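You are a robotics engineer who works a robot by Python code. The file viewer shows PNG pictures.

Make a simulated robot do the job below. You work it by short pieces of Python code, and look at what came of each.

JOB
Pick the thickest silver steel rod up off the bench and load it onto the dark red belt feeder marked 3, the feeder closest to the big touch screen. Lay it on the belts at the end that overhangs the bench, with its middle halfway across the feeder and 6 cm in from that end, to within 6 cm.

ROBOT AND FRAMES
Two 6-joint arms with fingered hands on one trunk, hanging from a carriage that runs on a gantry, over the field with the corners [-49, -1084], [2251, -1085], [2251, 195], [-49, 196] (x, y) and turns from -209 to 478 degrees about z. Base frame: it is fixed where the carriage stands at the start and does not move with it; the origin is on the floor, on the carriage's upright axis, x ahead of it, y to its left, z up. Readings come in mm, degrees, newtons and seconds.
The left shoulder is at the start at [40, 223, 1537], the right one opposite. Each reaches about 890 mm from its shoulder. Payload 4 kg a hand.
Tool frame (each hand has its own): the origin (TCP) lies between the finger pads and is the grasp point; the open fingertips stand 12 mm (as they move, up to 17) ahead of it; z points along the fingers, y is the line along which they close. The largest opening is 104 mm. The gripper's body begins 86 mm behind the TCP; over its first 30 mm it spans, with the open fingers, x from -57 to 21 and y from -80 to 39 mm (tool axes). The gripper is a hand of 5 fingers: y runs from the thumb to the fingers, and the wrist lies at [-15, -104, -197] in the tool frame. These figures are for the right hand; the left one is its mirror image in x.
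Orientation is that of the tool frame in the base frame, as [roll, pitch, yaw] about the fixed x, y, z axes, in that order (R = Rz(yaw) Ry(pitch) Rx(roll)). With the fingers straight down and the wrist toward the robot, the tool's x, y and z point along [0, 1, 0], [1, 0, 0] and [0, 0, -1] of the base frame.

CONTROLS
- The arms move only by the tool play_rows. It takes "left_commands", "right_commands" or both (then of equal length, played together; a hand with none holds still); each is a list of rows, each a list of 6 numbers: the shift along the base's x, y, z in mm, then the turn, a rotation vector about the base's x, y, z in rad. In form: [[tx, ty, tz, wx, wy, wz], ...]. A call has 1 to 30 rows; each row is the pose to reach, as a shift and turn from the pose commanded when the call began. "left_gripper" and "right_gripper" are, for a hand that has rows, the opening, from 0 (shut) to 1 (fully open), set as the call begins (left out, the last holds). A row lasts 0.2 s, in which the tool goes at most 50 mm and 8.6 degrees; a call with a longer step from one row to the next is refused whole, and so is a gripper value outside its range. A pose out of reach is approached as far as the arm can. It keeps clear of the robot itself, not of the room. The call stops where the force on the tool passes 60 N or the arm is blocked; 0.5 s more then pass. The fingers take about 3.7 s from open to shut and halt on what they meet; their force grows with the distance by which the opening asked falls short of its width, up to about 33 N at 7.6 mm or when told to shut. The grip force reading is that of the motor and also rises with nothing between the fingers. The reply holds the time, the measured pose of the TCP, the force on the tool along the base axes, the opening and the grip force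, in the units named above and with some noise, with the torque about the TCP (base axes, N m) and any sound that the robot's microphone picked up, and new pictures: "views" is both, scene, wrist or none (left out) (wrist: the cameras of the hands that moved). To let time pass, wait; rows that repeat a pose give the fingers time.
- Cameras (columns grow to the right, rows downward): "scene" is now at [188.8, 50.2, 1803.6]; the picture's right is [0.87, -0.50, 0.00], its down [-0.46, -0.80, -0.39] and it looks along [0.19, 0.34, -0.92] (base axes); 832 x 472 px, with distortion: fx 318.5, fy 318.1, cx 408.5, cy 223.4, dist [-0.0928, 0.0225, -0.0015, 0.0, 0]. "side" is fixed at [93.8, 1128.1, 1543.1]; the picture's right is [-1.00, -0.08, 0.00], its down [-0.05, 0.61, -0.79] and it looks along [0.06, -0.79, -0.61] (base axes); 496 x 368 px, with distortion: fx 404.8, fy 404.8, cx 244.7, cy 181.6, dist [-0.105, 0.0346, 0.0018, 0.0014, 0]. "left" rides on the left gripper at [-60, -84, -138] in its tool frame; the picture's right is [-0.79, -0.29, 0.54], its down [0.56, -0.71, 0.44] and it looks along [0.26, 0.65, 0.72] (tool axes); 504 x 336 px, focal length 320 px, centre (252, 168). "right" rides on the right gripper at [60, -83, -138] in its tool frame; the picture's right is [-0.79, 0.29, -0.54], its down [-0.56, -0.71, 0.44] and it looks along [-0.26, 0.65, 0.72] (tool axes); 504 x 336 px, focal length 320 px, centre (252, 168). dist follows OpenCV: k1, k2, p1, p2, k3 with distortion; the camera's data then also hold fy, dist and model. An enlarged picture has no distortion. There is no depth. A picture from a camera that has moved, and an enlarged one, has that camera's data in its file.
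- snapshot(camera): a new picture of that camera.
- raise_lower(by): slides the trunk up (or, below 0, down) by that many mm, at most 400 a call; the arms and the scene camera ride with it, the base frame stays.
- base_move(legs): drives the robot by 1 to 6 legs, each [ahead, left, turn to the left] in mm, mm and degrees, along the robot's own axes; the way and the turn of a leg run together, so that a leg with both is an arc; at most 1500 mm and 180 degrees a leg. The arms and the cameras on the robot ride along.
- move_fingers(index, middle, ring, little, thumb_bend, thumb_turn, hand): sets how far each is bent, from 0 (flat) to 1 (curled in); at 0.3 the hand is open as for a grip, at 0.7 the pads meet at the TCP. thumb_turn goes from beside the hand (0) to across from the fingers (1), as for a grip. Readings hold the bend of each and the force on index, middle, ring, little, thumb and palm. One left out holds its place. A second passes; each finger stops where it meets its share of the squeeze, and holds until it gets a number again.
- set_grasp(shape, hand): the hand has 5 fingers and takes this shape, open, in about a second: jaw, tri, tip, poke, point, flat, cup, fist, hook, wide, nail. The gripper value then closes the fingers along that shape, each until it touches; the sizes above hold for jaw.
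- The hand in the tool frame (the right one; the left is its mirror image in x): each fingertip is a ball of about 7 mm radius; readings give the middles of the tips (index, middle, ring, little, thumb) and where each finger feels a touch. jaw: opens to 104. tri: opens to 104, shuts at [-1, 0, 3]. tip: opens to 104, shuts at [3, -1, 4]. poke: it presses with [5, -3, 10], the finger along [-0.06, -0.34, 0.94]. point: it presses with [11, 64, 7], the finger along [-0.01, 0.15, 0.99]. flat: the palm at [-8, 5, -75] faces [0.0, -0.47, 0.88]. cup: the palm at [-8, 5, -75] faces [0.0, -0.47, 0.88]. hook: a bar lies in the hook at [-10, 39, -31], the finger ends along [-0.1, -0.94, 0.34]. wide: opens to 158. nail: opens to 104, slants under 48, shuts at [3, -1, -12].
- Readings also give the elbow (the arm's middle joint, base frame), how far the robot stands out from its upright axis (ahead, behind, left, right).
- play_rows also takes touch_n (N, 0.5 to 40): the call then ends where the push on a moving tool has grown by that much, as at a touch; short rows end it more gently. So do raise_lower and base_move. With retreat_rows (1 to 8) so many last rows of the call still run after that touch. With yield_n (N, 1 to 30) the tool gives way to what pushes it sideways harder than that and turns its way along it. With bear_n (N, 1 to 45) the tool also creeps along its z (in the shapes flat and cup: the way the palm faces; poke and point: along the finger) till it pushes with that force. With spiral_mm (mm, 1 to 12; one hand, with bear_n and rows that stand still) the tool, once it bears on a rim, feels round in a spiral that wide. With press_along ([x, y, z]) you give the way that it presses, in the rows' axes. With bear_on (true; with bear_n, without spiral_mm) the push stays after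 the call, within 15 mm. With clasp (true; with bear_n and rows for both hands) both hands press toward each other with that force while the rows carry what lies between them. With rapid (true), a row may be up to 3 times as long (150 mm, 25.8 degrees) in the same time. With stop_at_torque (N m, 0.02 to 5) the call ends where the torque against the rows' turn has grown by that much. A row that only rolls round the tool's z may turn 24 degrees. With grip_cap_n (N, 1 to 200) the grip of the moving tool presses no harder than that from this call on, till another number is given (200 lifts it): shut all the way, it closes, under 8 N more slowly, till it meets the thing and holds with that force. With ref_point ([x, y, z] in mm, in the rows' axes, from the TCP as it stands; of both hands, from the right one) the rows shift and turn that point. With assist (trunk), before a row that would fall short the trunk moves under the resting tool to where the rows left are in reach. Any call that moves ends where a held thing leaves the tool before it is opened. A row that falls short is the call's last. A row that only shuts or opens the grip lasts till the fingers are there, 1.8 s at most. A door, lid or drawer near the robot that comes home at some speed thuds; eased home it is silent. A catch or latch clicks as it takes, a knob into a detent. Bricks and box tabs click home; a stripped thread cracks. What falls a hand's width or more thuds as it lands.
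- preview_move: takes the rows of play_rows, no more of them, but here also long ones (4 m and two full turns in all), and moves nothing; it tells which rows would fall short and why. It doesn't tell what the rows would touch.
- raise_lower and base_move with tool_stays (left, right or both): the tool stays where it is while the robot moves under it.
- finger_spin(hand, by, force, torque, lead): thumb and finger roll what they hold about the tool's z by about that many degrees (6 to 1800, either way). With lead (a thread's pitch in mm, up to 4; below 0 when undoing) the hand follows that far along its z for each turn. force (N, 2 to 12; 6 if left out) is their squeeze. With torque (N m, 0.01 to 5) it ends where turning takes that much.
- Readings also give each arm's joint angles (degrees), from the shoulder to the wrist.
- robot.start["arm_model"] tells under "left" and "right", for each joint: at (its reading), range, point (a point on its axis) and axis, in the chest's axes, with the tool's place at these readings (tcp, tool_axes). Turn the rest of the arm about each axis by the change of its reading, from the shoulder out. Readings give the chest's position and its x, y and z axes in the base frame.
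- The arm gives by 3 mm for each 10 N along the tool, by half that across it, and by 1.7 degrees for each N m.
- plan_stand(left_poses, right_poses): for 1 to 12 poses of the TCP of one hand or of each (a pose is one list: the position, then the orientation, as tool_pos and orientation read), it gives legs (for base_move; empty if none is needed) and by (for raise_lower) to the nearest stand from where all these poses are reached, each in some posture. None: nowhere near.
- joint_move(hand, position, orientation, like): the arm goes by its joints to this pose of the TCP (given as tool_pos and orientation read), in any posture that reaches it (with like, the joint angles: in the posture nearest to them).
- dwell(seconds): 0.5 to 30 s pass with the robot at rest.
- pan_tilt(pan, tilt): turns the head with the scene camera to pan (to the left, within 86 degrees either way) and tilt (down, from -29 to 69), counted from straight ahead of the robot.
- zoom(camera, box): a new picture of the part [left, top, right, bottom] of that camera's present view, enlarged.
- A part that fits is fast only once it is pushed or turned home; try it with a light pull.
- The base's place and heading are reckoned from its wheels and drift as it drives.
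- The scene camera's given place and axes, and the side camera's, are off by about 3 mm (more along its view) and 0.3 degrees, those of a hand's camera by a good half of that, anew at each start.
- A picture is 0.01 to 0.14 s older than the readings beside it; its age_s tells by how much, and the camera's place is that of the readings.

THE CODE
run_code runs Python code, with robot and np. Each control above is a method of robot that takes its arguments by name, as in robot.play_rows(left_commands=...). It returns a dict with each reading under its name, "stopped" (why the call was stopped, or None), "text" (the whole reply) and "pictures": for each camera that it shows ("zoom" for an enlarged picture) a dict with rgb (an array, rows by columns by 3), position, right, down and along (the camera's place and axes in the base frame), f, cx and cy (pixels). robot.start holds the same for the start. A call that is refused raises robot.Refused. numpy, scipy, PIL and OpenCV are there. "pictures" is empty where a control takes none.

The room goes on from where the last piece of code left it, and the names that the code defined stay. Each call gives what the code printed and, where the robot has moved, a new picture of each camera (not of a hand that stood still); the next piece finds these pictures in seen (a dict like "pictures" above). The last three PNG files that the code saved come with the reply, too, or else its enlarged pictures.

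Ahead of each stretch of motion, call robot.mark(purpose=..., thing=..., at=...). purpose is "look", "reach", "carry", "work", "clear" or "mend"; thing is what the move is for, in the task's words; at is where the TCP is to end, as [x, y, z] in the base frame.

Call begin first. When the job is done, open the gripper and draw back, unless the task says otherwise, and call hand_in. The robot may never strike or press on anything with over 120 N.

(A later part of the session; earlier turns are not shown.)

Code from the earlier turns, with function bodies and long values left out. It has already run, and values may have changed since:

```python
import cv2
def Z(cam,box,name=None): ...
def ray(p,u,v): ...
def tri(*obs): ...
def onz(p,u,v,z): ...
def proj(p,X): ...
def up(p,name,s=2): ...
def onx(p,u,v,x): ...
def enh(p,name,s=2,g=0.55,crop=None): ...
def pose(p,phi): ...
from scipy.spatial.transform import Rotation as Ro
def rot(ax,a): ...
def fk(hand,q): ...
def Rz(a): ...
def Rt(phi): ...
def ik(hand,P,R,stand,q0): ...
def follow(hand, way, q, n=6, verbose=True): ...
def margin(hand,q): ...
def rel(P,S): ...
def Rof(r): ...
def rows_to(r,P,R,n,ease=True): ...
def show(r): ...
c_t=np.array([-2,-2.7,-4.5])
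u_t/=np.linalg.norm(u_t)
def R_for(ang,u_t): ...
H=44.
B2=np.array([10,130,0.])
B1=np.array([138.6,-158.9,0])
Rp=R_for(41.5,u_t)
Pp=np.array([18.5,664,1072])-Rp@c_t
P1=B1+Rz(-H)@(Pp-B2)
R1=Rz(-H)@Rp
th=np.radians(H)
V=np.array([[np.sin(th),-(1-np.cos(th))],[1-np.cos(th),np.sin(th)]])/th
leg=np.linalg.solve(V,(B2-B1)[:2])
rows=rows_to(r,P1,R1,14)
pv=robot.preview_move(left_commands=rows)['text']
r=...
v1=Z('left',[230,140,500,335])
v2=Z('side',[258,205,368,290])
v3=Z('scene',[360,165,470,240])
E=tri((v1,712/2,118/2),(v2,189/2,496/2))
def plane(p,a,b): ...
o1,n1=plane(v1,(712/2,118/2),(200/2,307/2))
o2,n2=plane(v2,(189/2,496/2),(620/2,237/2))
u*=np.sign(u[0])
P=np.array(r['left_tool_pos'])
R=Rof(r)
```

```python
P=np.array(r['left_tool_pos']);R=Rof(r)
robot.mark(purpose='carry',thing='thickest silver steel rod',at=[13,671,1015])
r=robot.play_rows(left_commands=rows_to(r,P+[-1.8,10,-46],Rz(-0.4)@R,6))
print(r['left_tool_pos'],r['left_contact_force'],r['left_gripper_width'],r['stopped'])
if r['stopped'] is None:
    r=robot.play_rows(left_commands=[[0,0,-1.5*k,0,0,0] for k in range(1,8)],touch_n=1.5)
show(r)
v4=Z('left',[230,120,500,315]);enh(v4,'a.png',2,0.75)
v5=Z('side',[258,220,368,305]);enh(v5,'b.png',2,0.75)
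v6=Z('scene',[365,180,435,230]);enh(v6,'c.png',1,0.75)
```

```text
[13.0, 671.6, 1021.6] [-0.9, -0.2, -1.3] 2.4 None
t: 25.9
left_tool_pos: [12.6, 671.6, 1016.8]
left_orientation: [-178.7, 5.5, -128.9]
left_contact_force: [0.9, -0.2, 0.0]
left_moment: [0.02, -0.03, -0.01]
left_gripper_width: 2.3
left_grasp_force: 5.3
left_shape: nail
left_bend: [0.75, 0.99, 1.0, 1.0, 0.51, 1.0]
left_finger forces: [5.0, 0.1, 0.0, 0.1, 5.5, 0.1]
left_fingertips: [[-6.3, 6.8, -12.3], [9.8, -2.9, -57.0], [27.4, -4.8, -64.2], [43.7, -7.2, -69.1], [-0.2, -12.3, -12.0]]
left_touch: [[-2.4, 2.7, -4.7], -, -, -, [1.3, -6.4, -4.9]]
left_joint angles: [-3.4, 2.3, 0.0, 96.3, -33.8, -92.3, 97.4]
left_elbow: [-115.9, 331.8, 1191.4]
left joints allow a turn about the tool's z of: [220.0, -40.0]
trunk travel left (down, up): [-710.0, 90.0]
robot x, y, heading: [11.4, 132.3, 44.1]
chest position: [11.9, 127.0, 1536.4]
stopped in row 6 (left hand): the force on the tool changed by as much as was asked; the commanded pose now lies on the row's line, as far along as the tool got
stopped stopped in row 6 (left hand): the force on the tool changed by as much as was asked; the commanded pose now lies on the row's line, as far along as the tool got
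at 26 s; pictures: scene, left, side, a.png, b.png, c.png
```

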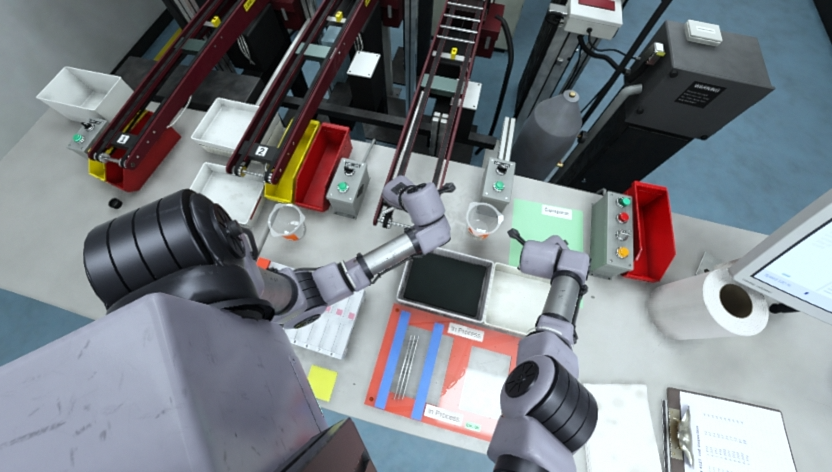

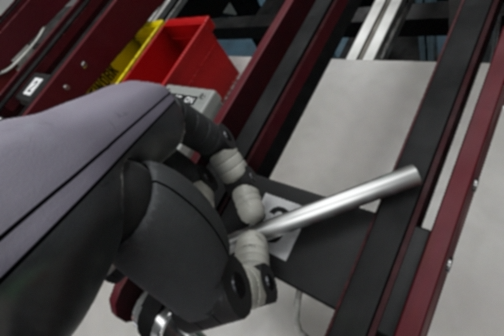

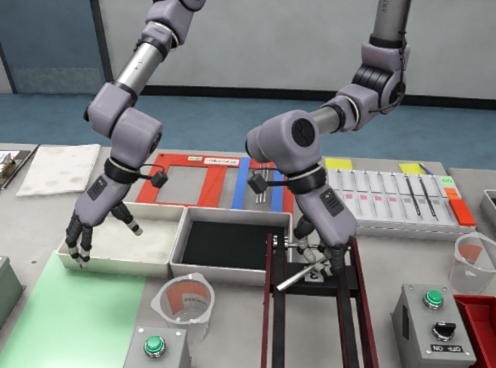

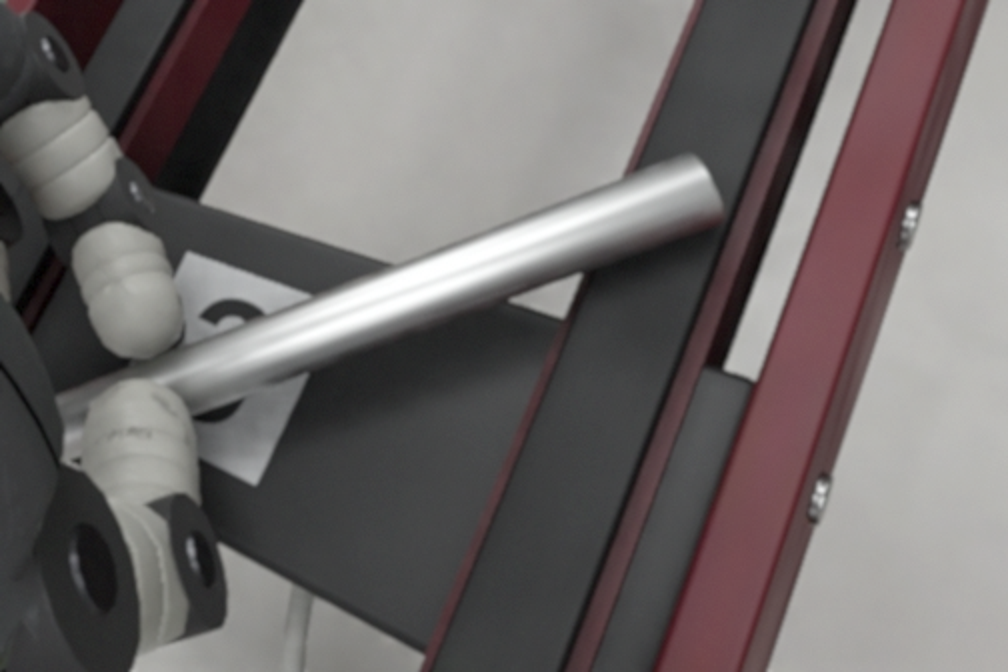

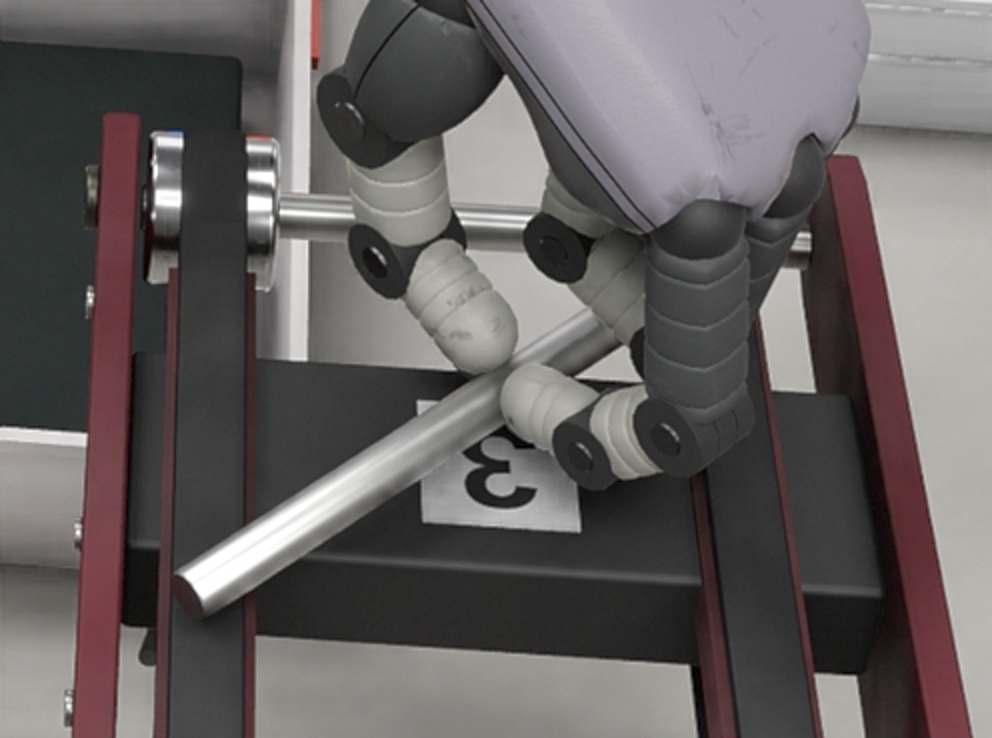

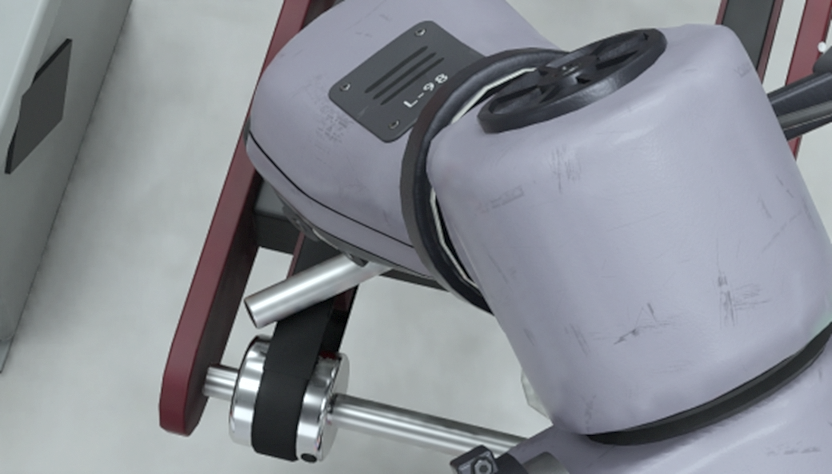

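```python
print('end',tri((v4,711/2,183/2),(v5,189/2,596/2)),'label',tri((v4,256/2,486/2),(v5,417/2,400/2)))
robot.mark(purpose='clear',thing='thickest silver steel rod',at=[40,630,1130])
r=robot.play_rows(left_commands=[[0]*6],left_gripper=19/104)
show(r)
v7=Z('left',[230,120,500,315]);enh(v7,'a.png',2,0.75)
v8=Z('side',[258,220,368,305]);enh(v8,'b.png',2,0.75)
v9=Z('scene',[365,180,435,230]);enh(v9,'c.png',1,0.75)
```

```text
end (array([  73.6,  726.2, 1018.5]), [0.1, 0.1]) label (array([  28.3,  666.6, 1007.8]), [0.2, 0.2])
t: 27.4
left_tool_pos: [11.7, 670.9, 1016.9]
left_orientation: [-178.7, 5.5, -128.9]
left_contact_force: [-0.2, -0.3, 0.6]
left_mean force: [0.01, 0.05, -0.11]
left_moment: [0.01, -0.02, 0.0]
left_gripper_width: 18.7
left_grasp_force: 0.1
left_shape: nail
left_bend: [0.72, 0.93, 0.95, 0.96, 0.5, 1.0]
left_finger forces: [0.1, 0.1, 0.0, 0.0, 0.0, 0.1]
left_fingertips: [[-6.9, 16.4, -10.9], [9.6, -3.7, -48.2], [25.3, -7.0, -56.3], [41.6, -9.4, -61.6], [0.0, -16.7, -12.7]]
left_joint angles: [-3.2, 2.2, 0.0, 96.1, -33.9, -92.3, 97.4]
left_elbow: [-117.8, 332.9, 1195.0]
left joints allow a turn about the tool's z of: [220.0, -40.0]
trunk travel left (down, up): [-710.0, 90.0]
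robot x, y, heading: [11.4, 132.3, 44.1]
chest position: [11.9, 127.0, 1536.4]
stopped None
at 27 s; pictures: scene, left, side, a.png, b.png, c.png
```

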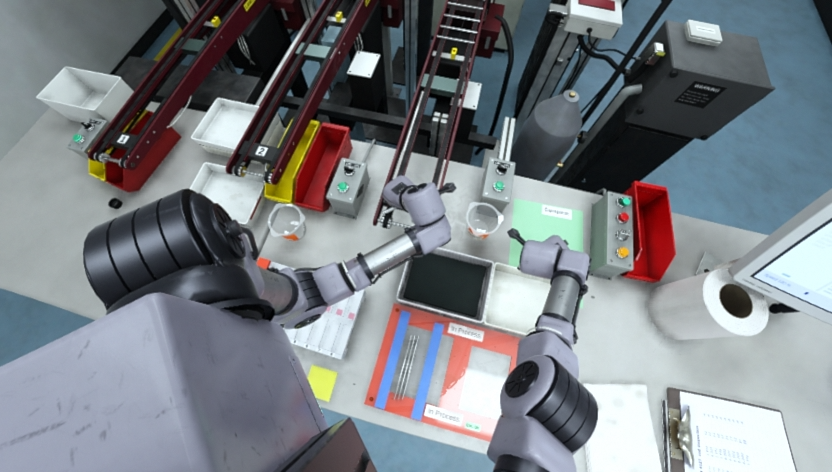

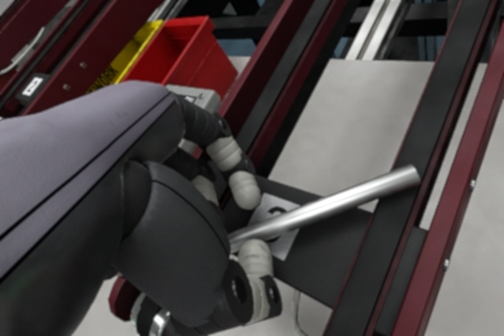

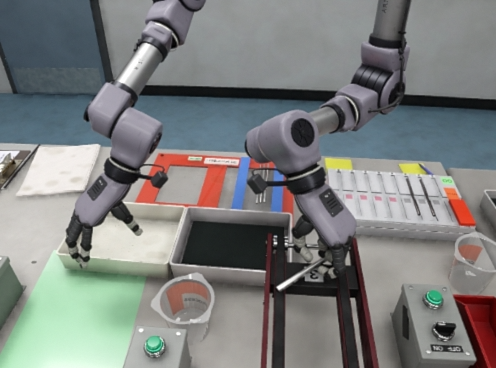

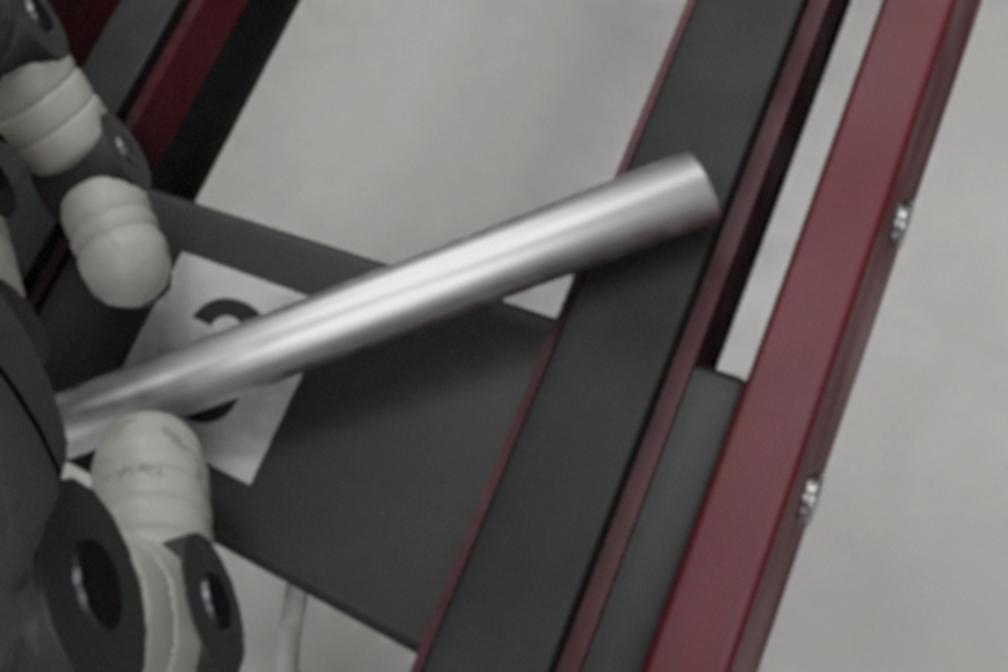

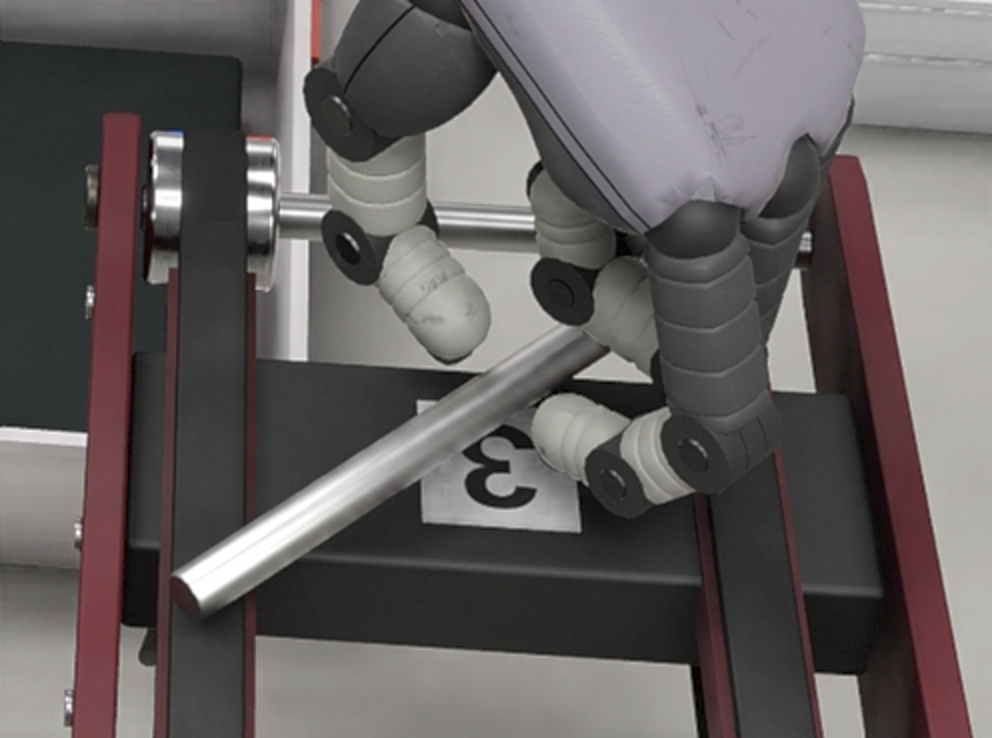

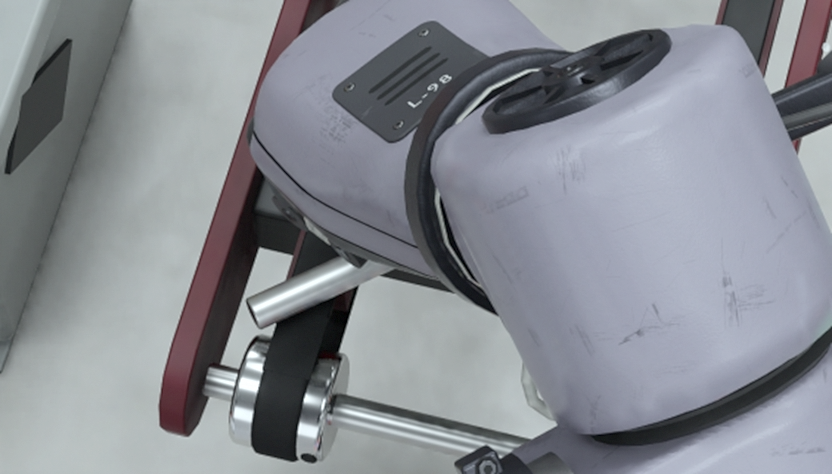

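```python
n=11;s=np.arange(1,n+1)/n;s=.35*s+.65*(1-np.cos(np.pi*s))/2
C=np.array([0,0,100.]);D=np.array([10,-110,115.])
rows=[[*map(float,2*k*(1-k)*C+k*k*D),0,0,float(np.radians(-35)*k*k)] for k in s]
pv=robot.preview_move(left_commands=rows)['text'];print(pv)
if pv.startswith('every row'):
    robot.mark(purpose='clear',thing='thickest silver steel rod',at=[22,561,1132])
    r=robot.play_rows(left_commands=rows,left_gripper=1.0)
    show(r)
    f1=Z('side',[258,220,368,305]);enh(f1,'a.png',2,0.75)
    f2=Z('scene',[360,165,470,240]);enh(f2,'b.png',1,0.75)
```

```text
left hand would fall short: row 10, 11 (row 10: the arm would meet the robot's body; short by 16.0 mm and 5.0 degrees; no clear posture reaches the last pose from here; it does with the tool turned by [-14.0, -4.0, -1.0] degrees about the base axes; with assist the robot looks for a place from which the rows are in reach)
left fingertips at the last pose, as now bent (base frame): [[24.0, 579.0, 1144.0], [10.0, 555.0, 1179.0], [-5.0, 547.0, 1184.0], [-20.0, 540.0, 1190.0], [27.0, 545.0, 1145.0]]
at 27 s; pictures: scene, side
```

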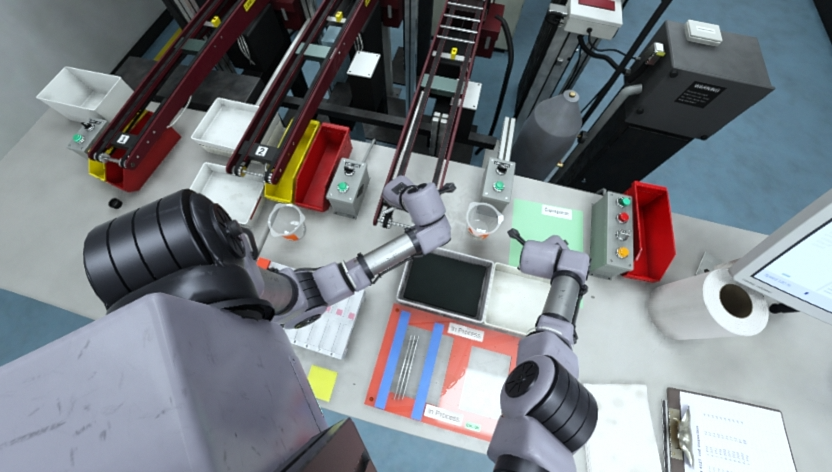

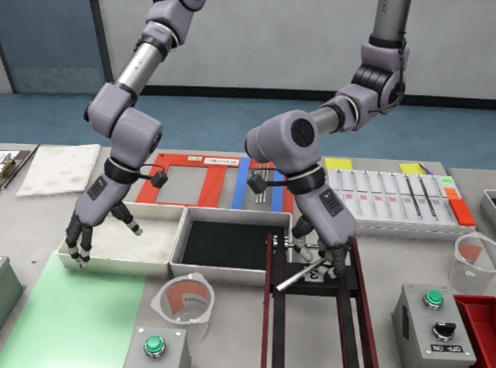

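```python
for D,ang in [((-20,-100,115),-50),((-30,-90,115),-55),((-30,-60,120),-50),((0,0,120),-30)]:
    D=np.array(D,float)
    n=13;s=np.arange(1,n+1)/n;s=.35*s+.65*(1-np.cos(np.pi*s))/2
    rows=[[*map(float,2*k*(1-k)*C+k*k*D),0,0,float(np.radians(ang)*k*k)] for k in s]
    pv=robot.preview_move(left_commands=rows)['text'];print(D,ang,pv[:120])
    if pv.startswith('every row'):
        robot.mark(purpose='clear',thing='thickest silver steel rod',at=[float(v) for v in np.array(r['left_tool_pos'])+D])
        r=robot.play_rows(left_commands=rows,left_gripper=1.0)
        show(r)
        f1=Z('side',[258,220,368,305]);enh(f1,'a.png',2,0.75)
        f2=Z('scene',[360,165,470,240]);enh(f2,'b.png',1,0.75)
        break
```

```text
[ -20. -100.  115.] -50 every row is in reach
left fingertips at the last pose, as now bent (base frame): [[-1.0, 588.0, 1144.0], [-21.0, 568.0,
t: 30.5
left_tool_pos: [-5.9, 570.7, 1132.8]
left_orientation: [-178.9, 5.4, -178.8]
left_contact_force: [0.1, -0.1, -0.1]
left_moment: [0.01, 0.02, 0.01]
left_gripper_width: 99.4
left_grasp_force: 0.1
left_shape: nail
left_bend: [0.31, 0.93, 0.95, 0.96, 0.14, 0.98]
left_finger forces: [0.0, 0.0, 0.1, 0.0, 0.1, 0.0]
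left_fingertips: [[-11.8, 57.0, 2.6], [10.5, -4.2, -47.1], [26.0, -7.1, -54.9], [41.6, -9.4, -61.6], [0.3, -59.5, 1.4]]
left_joint angles: [-26.1, -0.1, 0.0, 139.1, -22.3, -84.0, 45.3]
left_elbow: [-203.8, 227.3, 1212.0]
left joints allow a turn about the tool's z of: [50.0, -50.0]
trunk travel left (down, up): [-710.0, 90.0]
robot x, y, heading: [11.4, 132.3, 44.1]
chest position: [12.1, 127.0, 1536.4]
stopped None
at 30 s; pictures: scene, left, side, a.png, b.png
```

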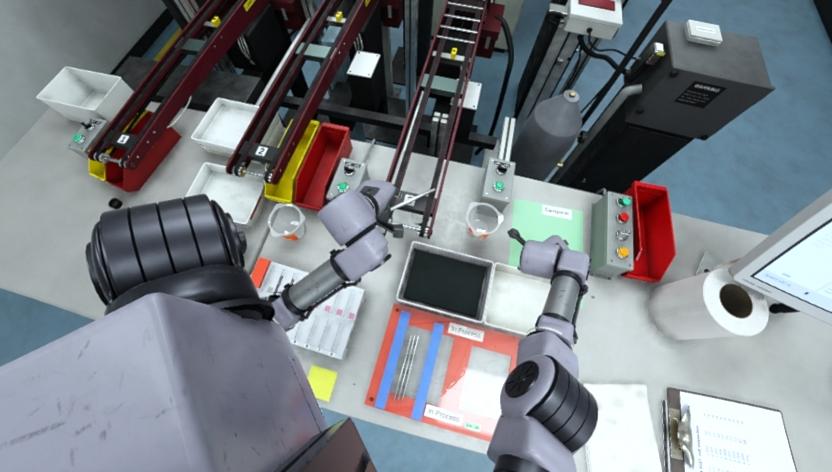

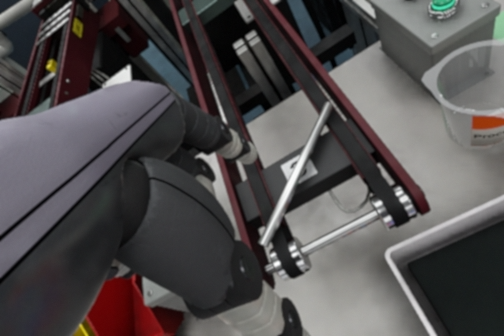

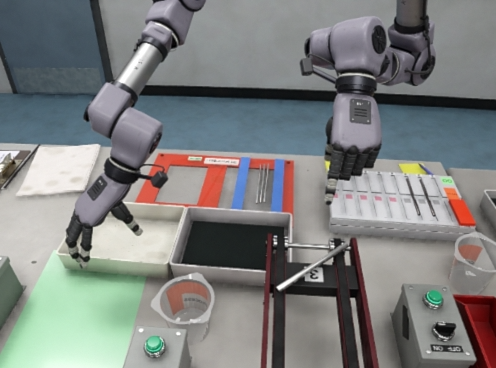

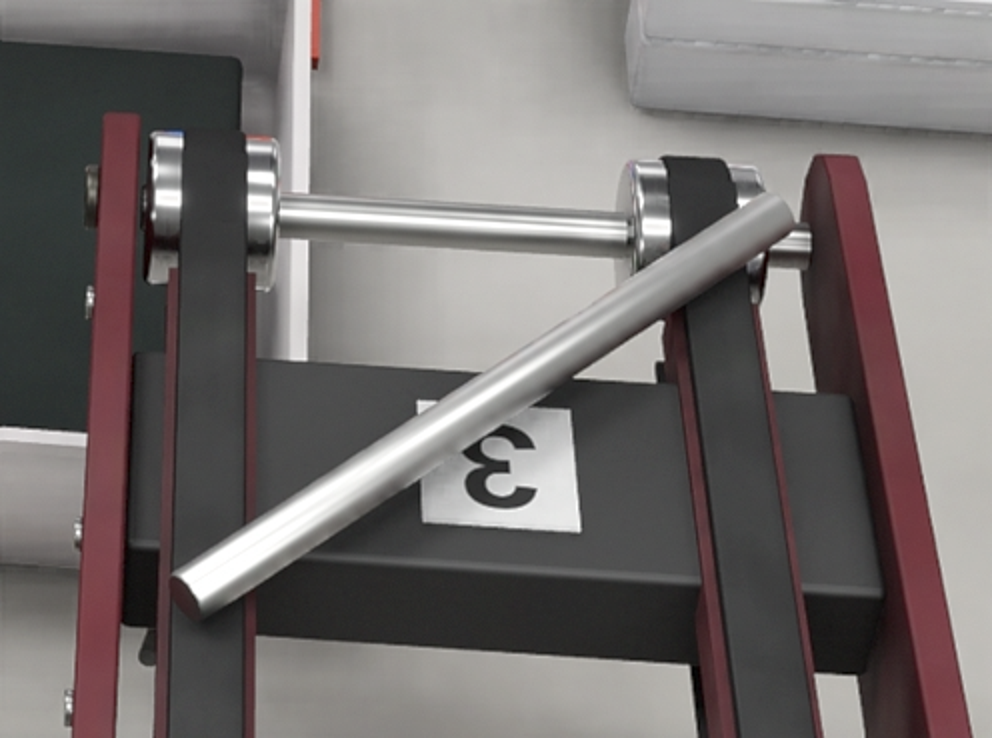

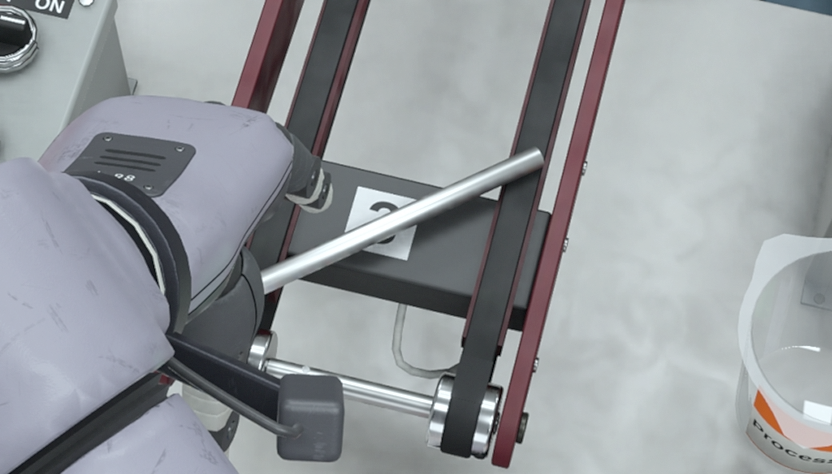

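```python
A=tri((f1,186/2,598/2),(f2,541,156));print(A)
zr=A[0][2]
a_=onz(f1,186/2,598/2,zr);b_=onz(f1,784/2,211/2,zr);m=(a_+b_)/2
print('len',np.linalg.norm(a_-b_),'mid',m)
lab=tri((f1,417/2,400/2),(f2,408,260));print('label',lab)
zl_=lab[0][2]
ra,rb=onz(f1,135/2,353/2,zl_),onz(f1,850/2,396/2,zl_)
end=onz(f2,501,465,zl_-11)
print('rails',ra,rb,'across error',m[0]-(ra[0]+rb[0])/2,'end',end,'in from end',m[1]-end[1])
print('shift since release (px)',cv2.phaseCorrelate(v8['rgb'][260:320,80:160,1].astype(np.float32),f1['rgb'][260:320,80:160,1].astype(np.float32)))
```

```text
(array([  76.3,  729.2, 1021.6]), [2.0, 2.0])
len 161.9739485225942 mid [  13.5  675.6 1021.6]
label (array([  30.6,  669.8, 1011.3]), [1.7, 1.7])
rails [  85.1  662.  1011.3] [ -57.1  661.8 1011.3] across error -0.49999999999999645 end [  93.   590.4 1000.3] in from end 85.20000000000005
shift since release (px) ((-0.029542637927455928, -0.07442497165308382), 1.0115759523709615)
at 30 s; pictures: none, as the robot has not moved
```

Request:
hand_in()

```text
Handed in.
```

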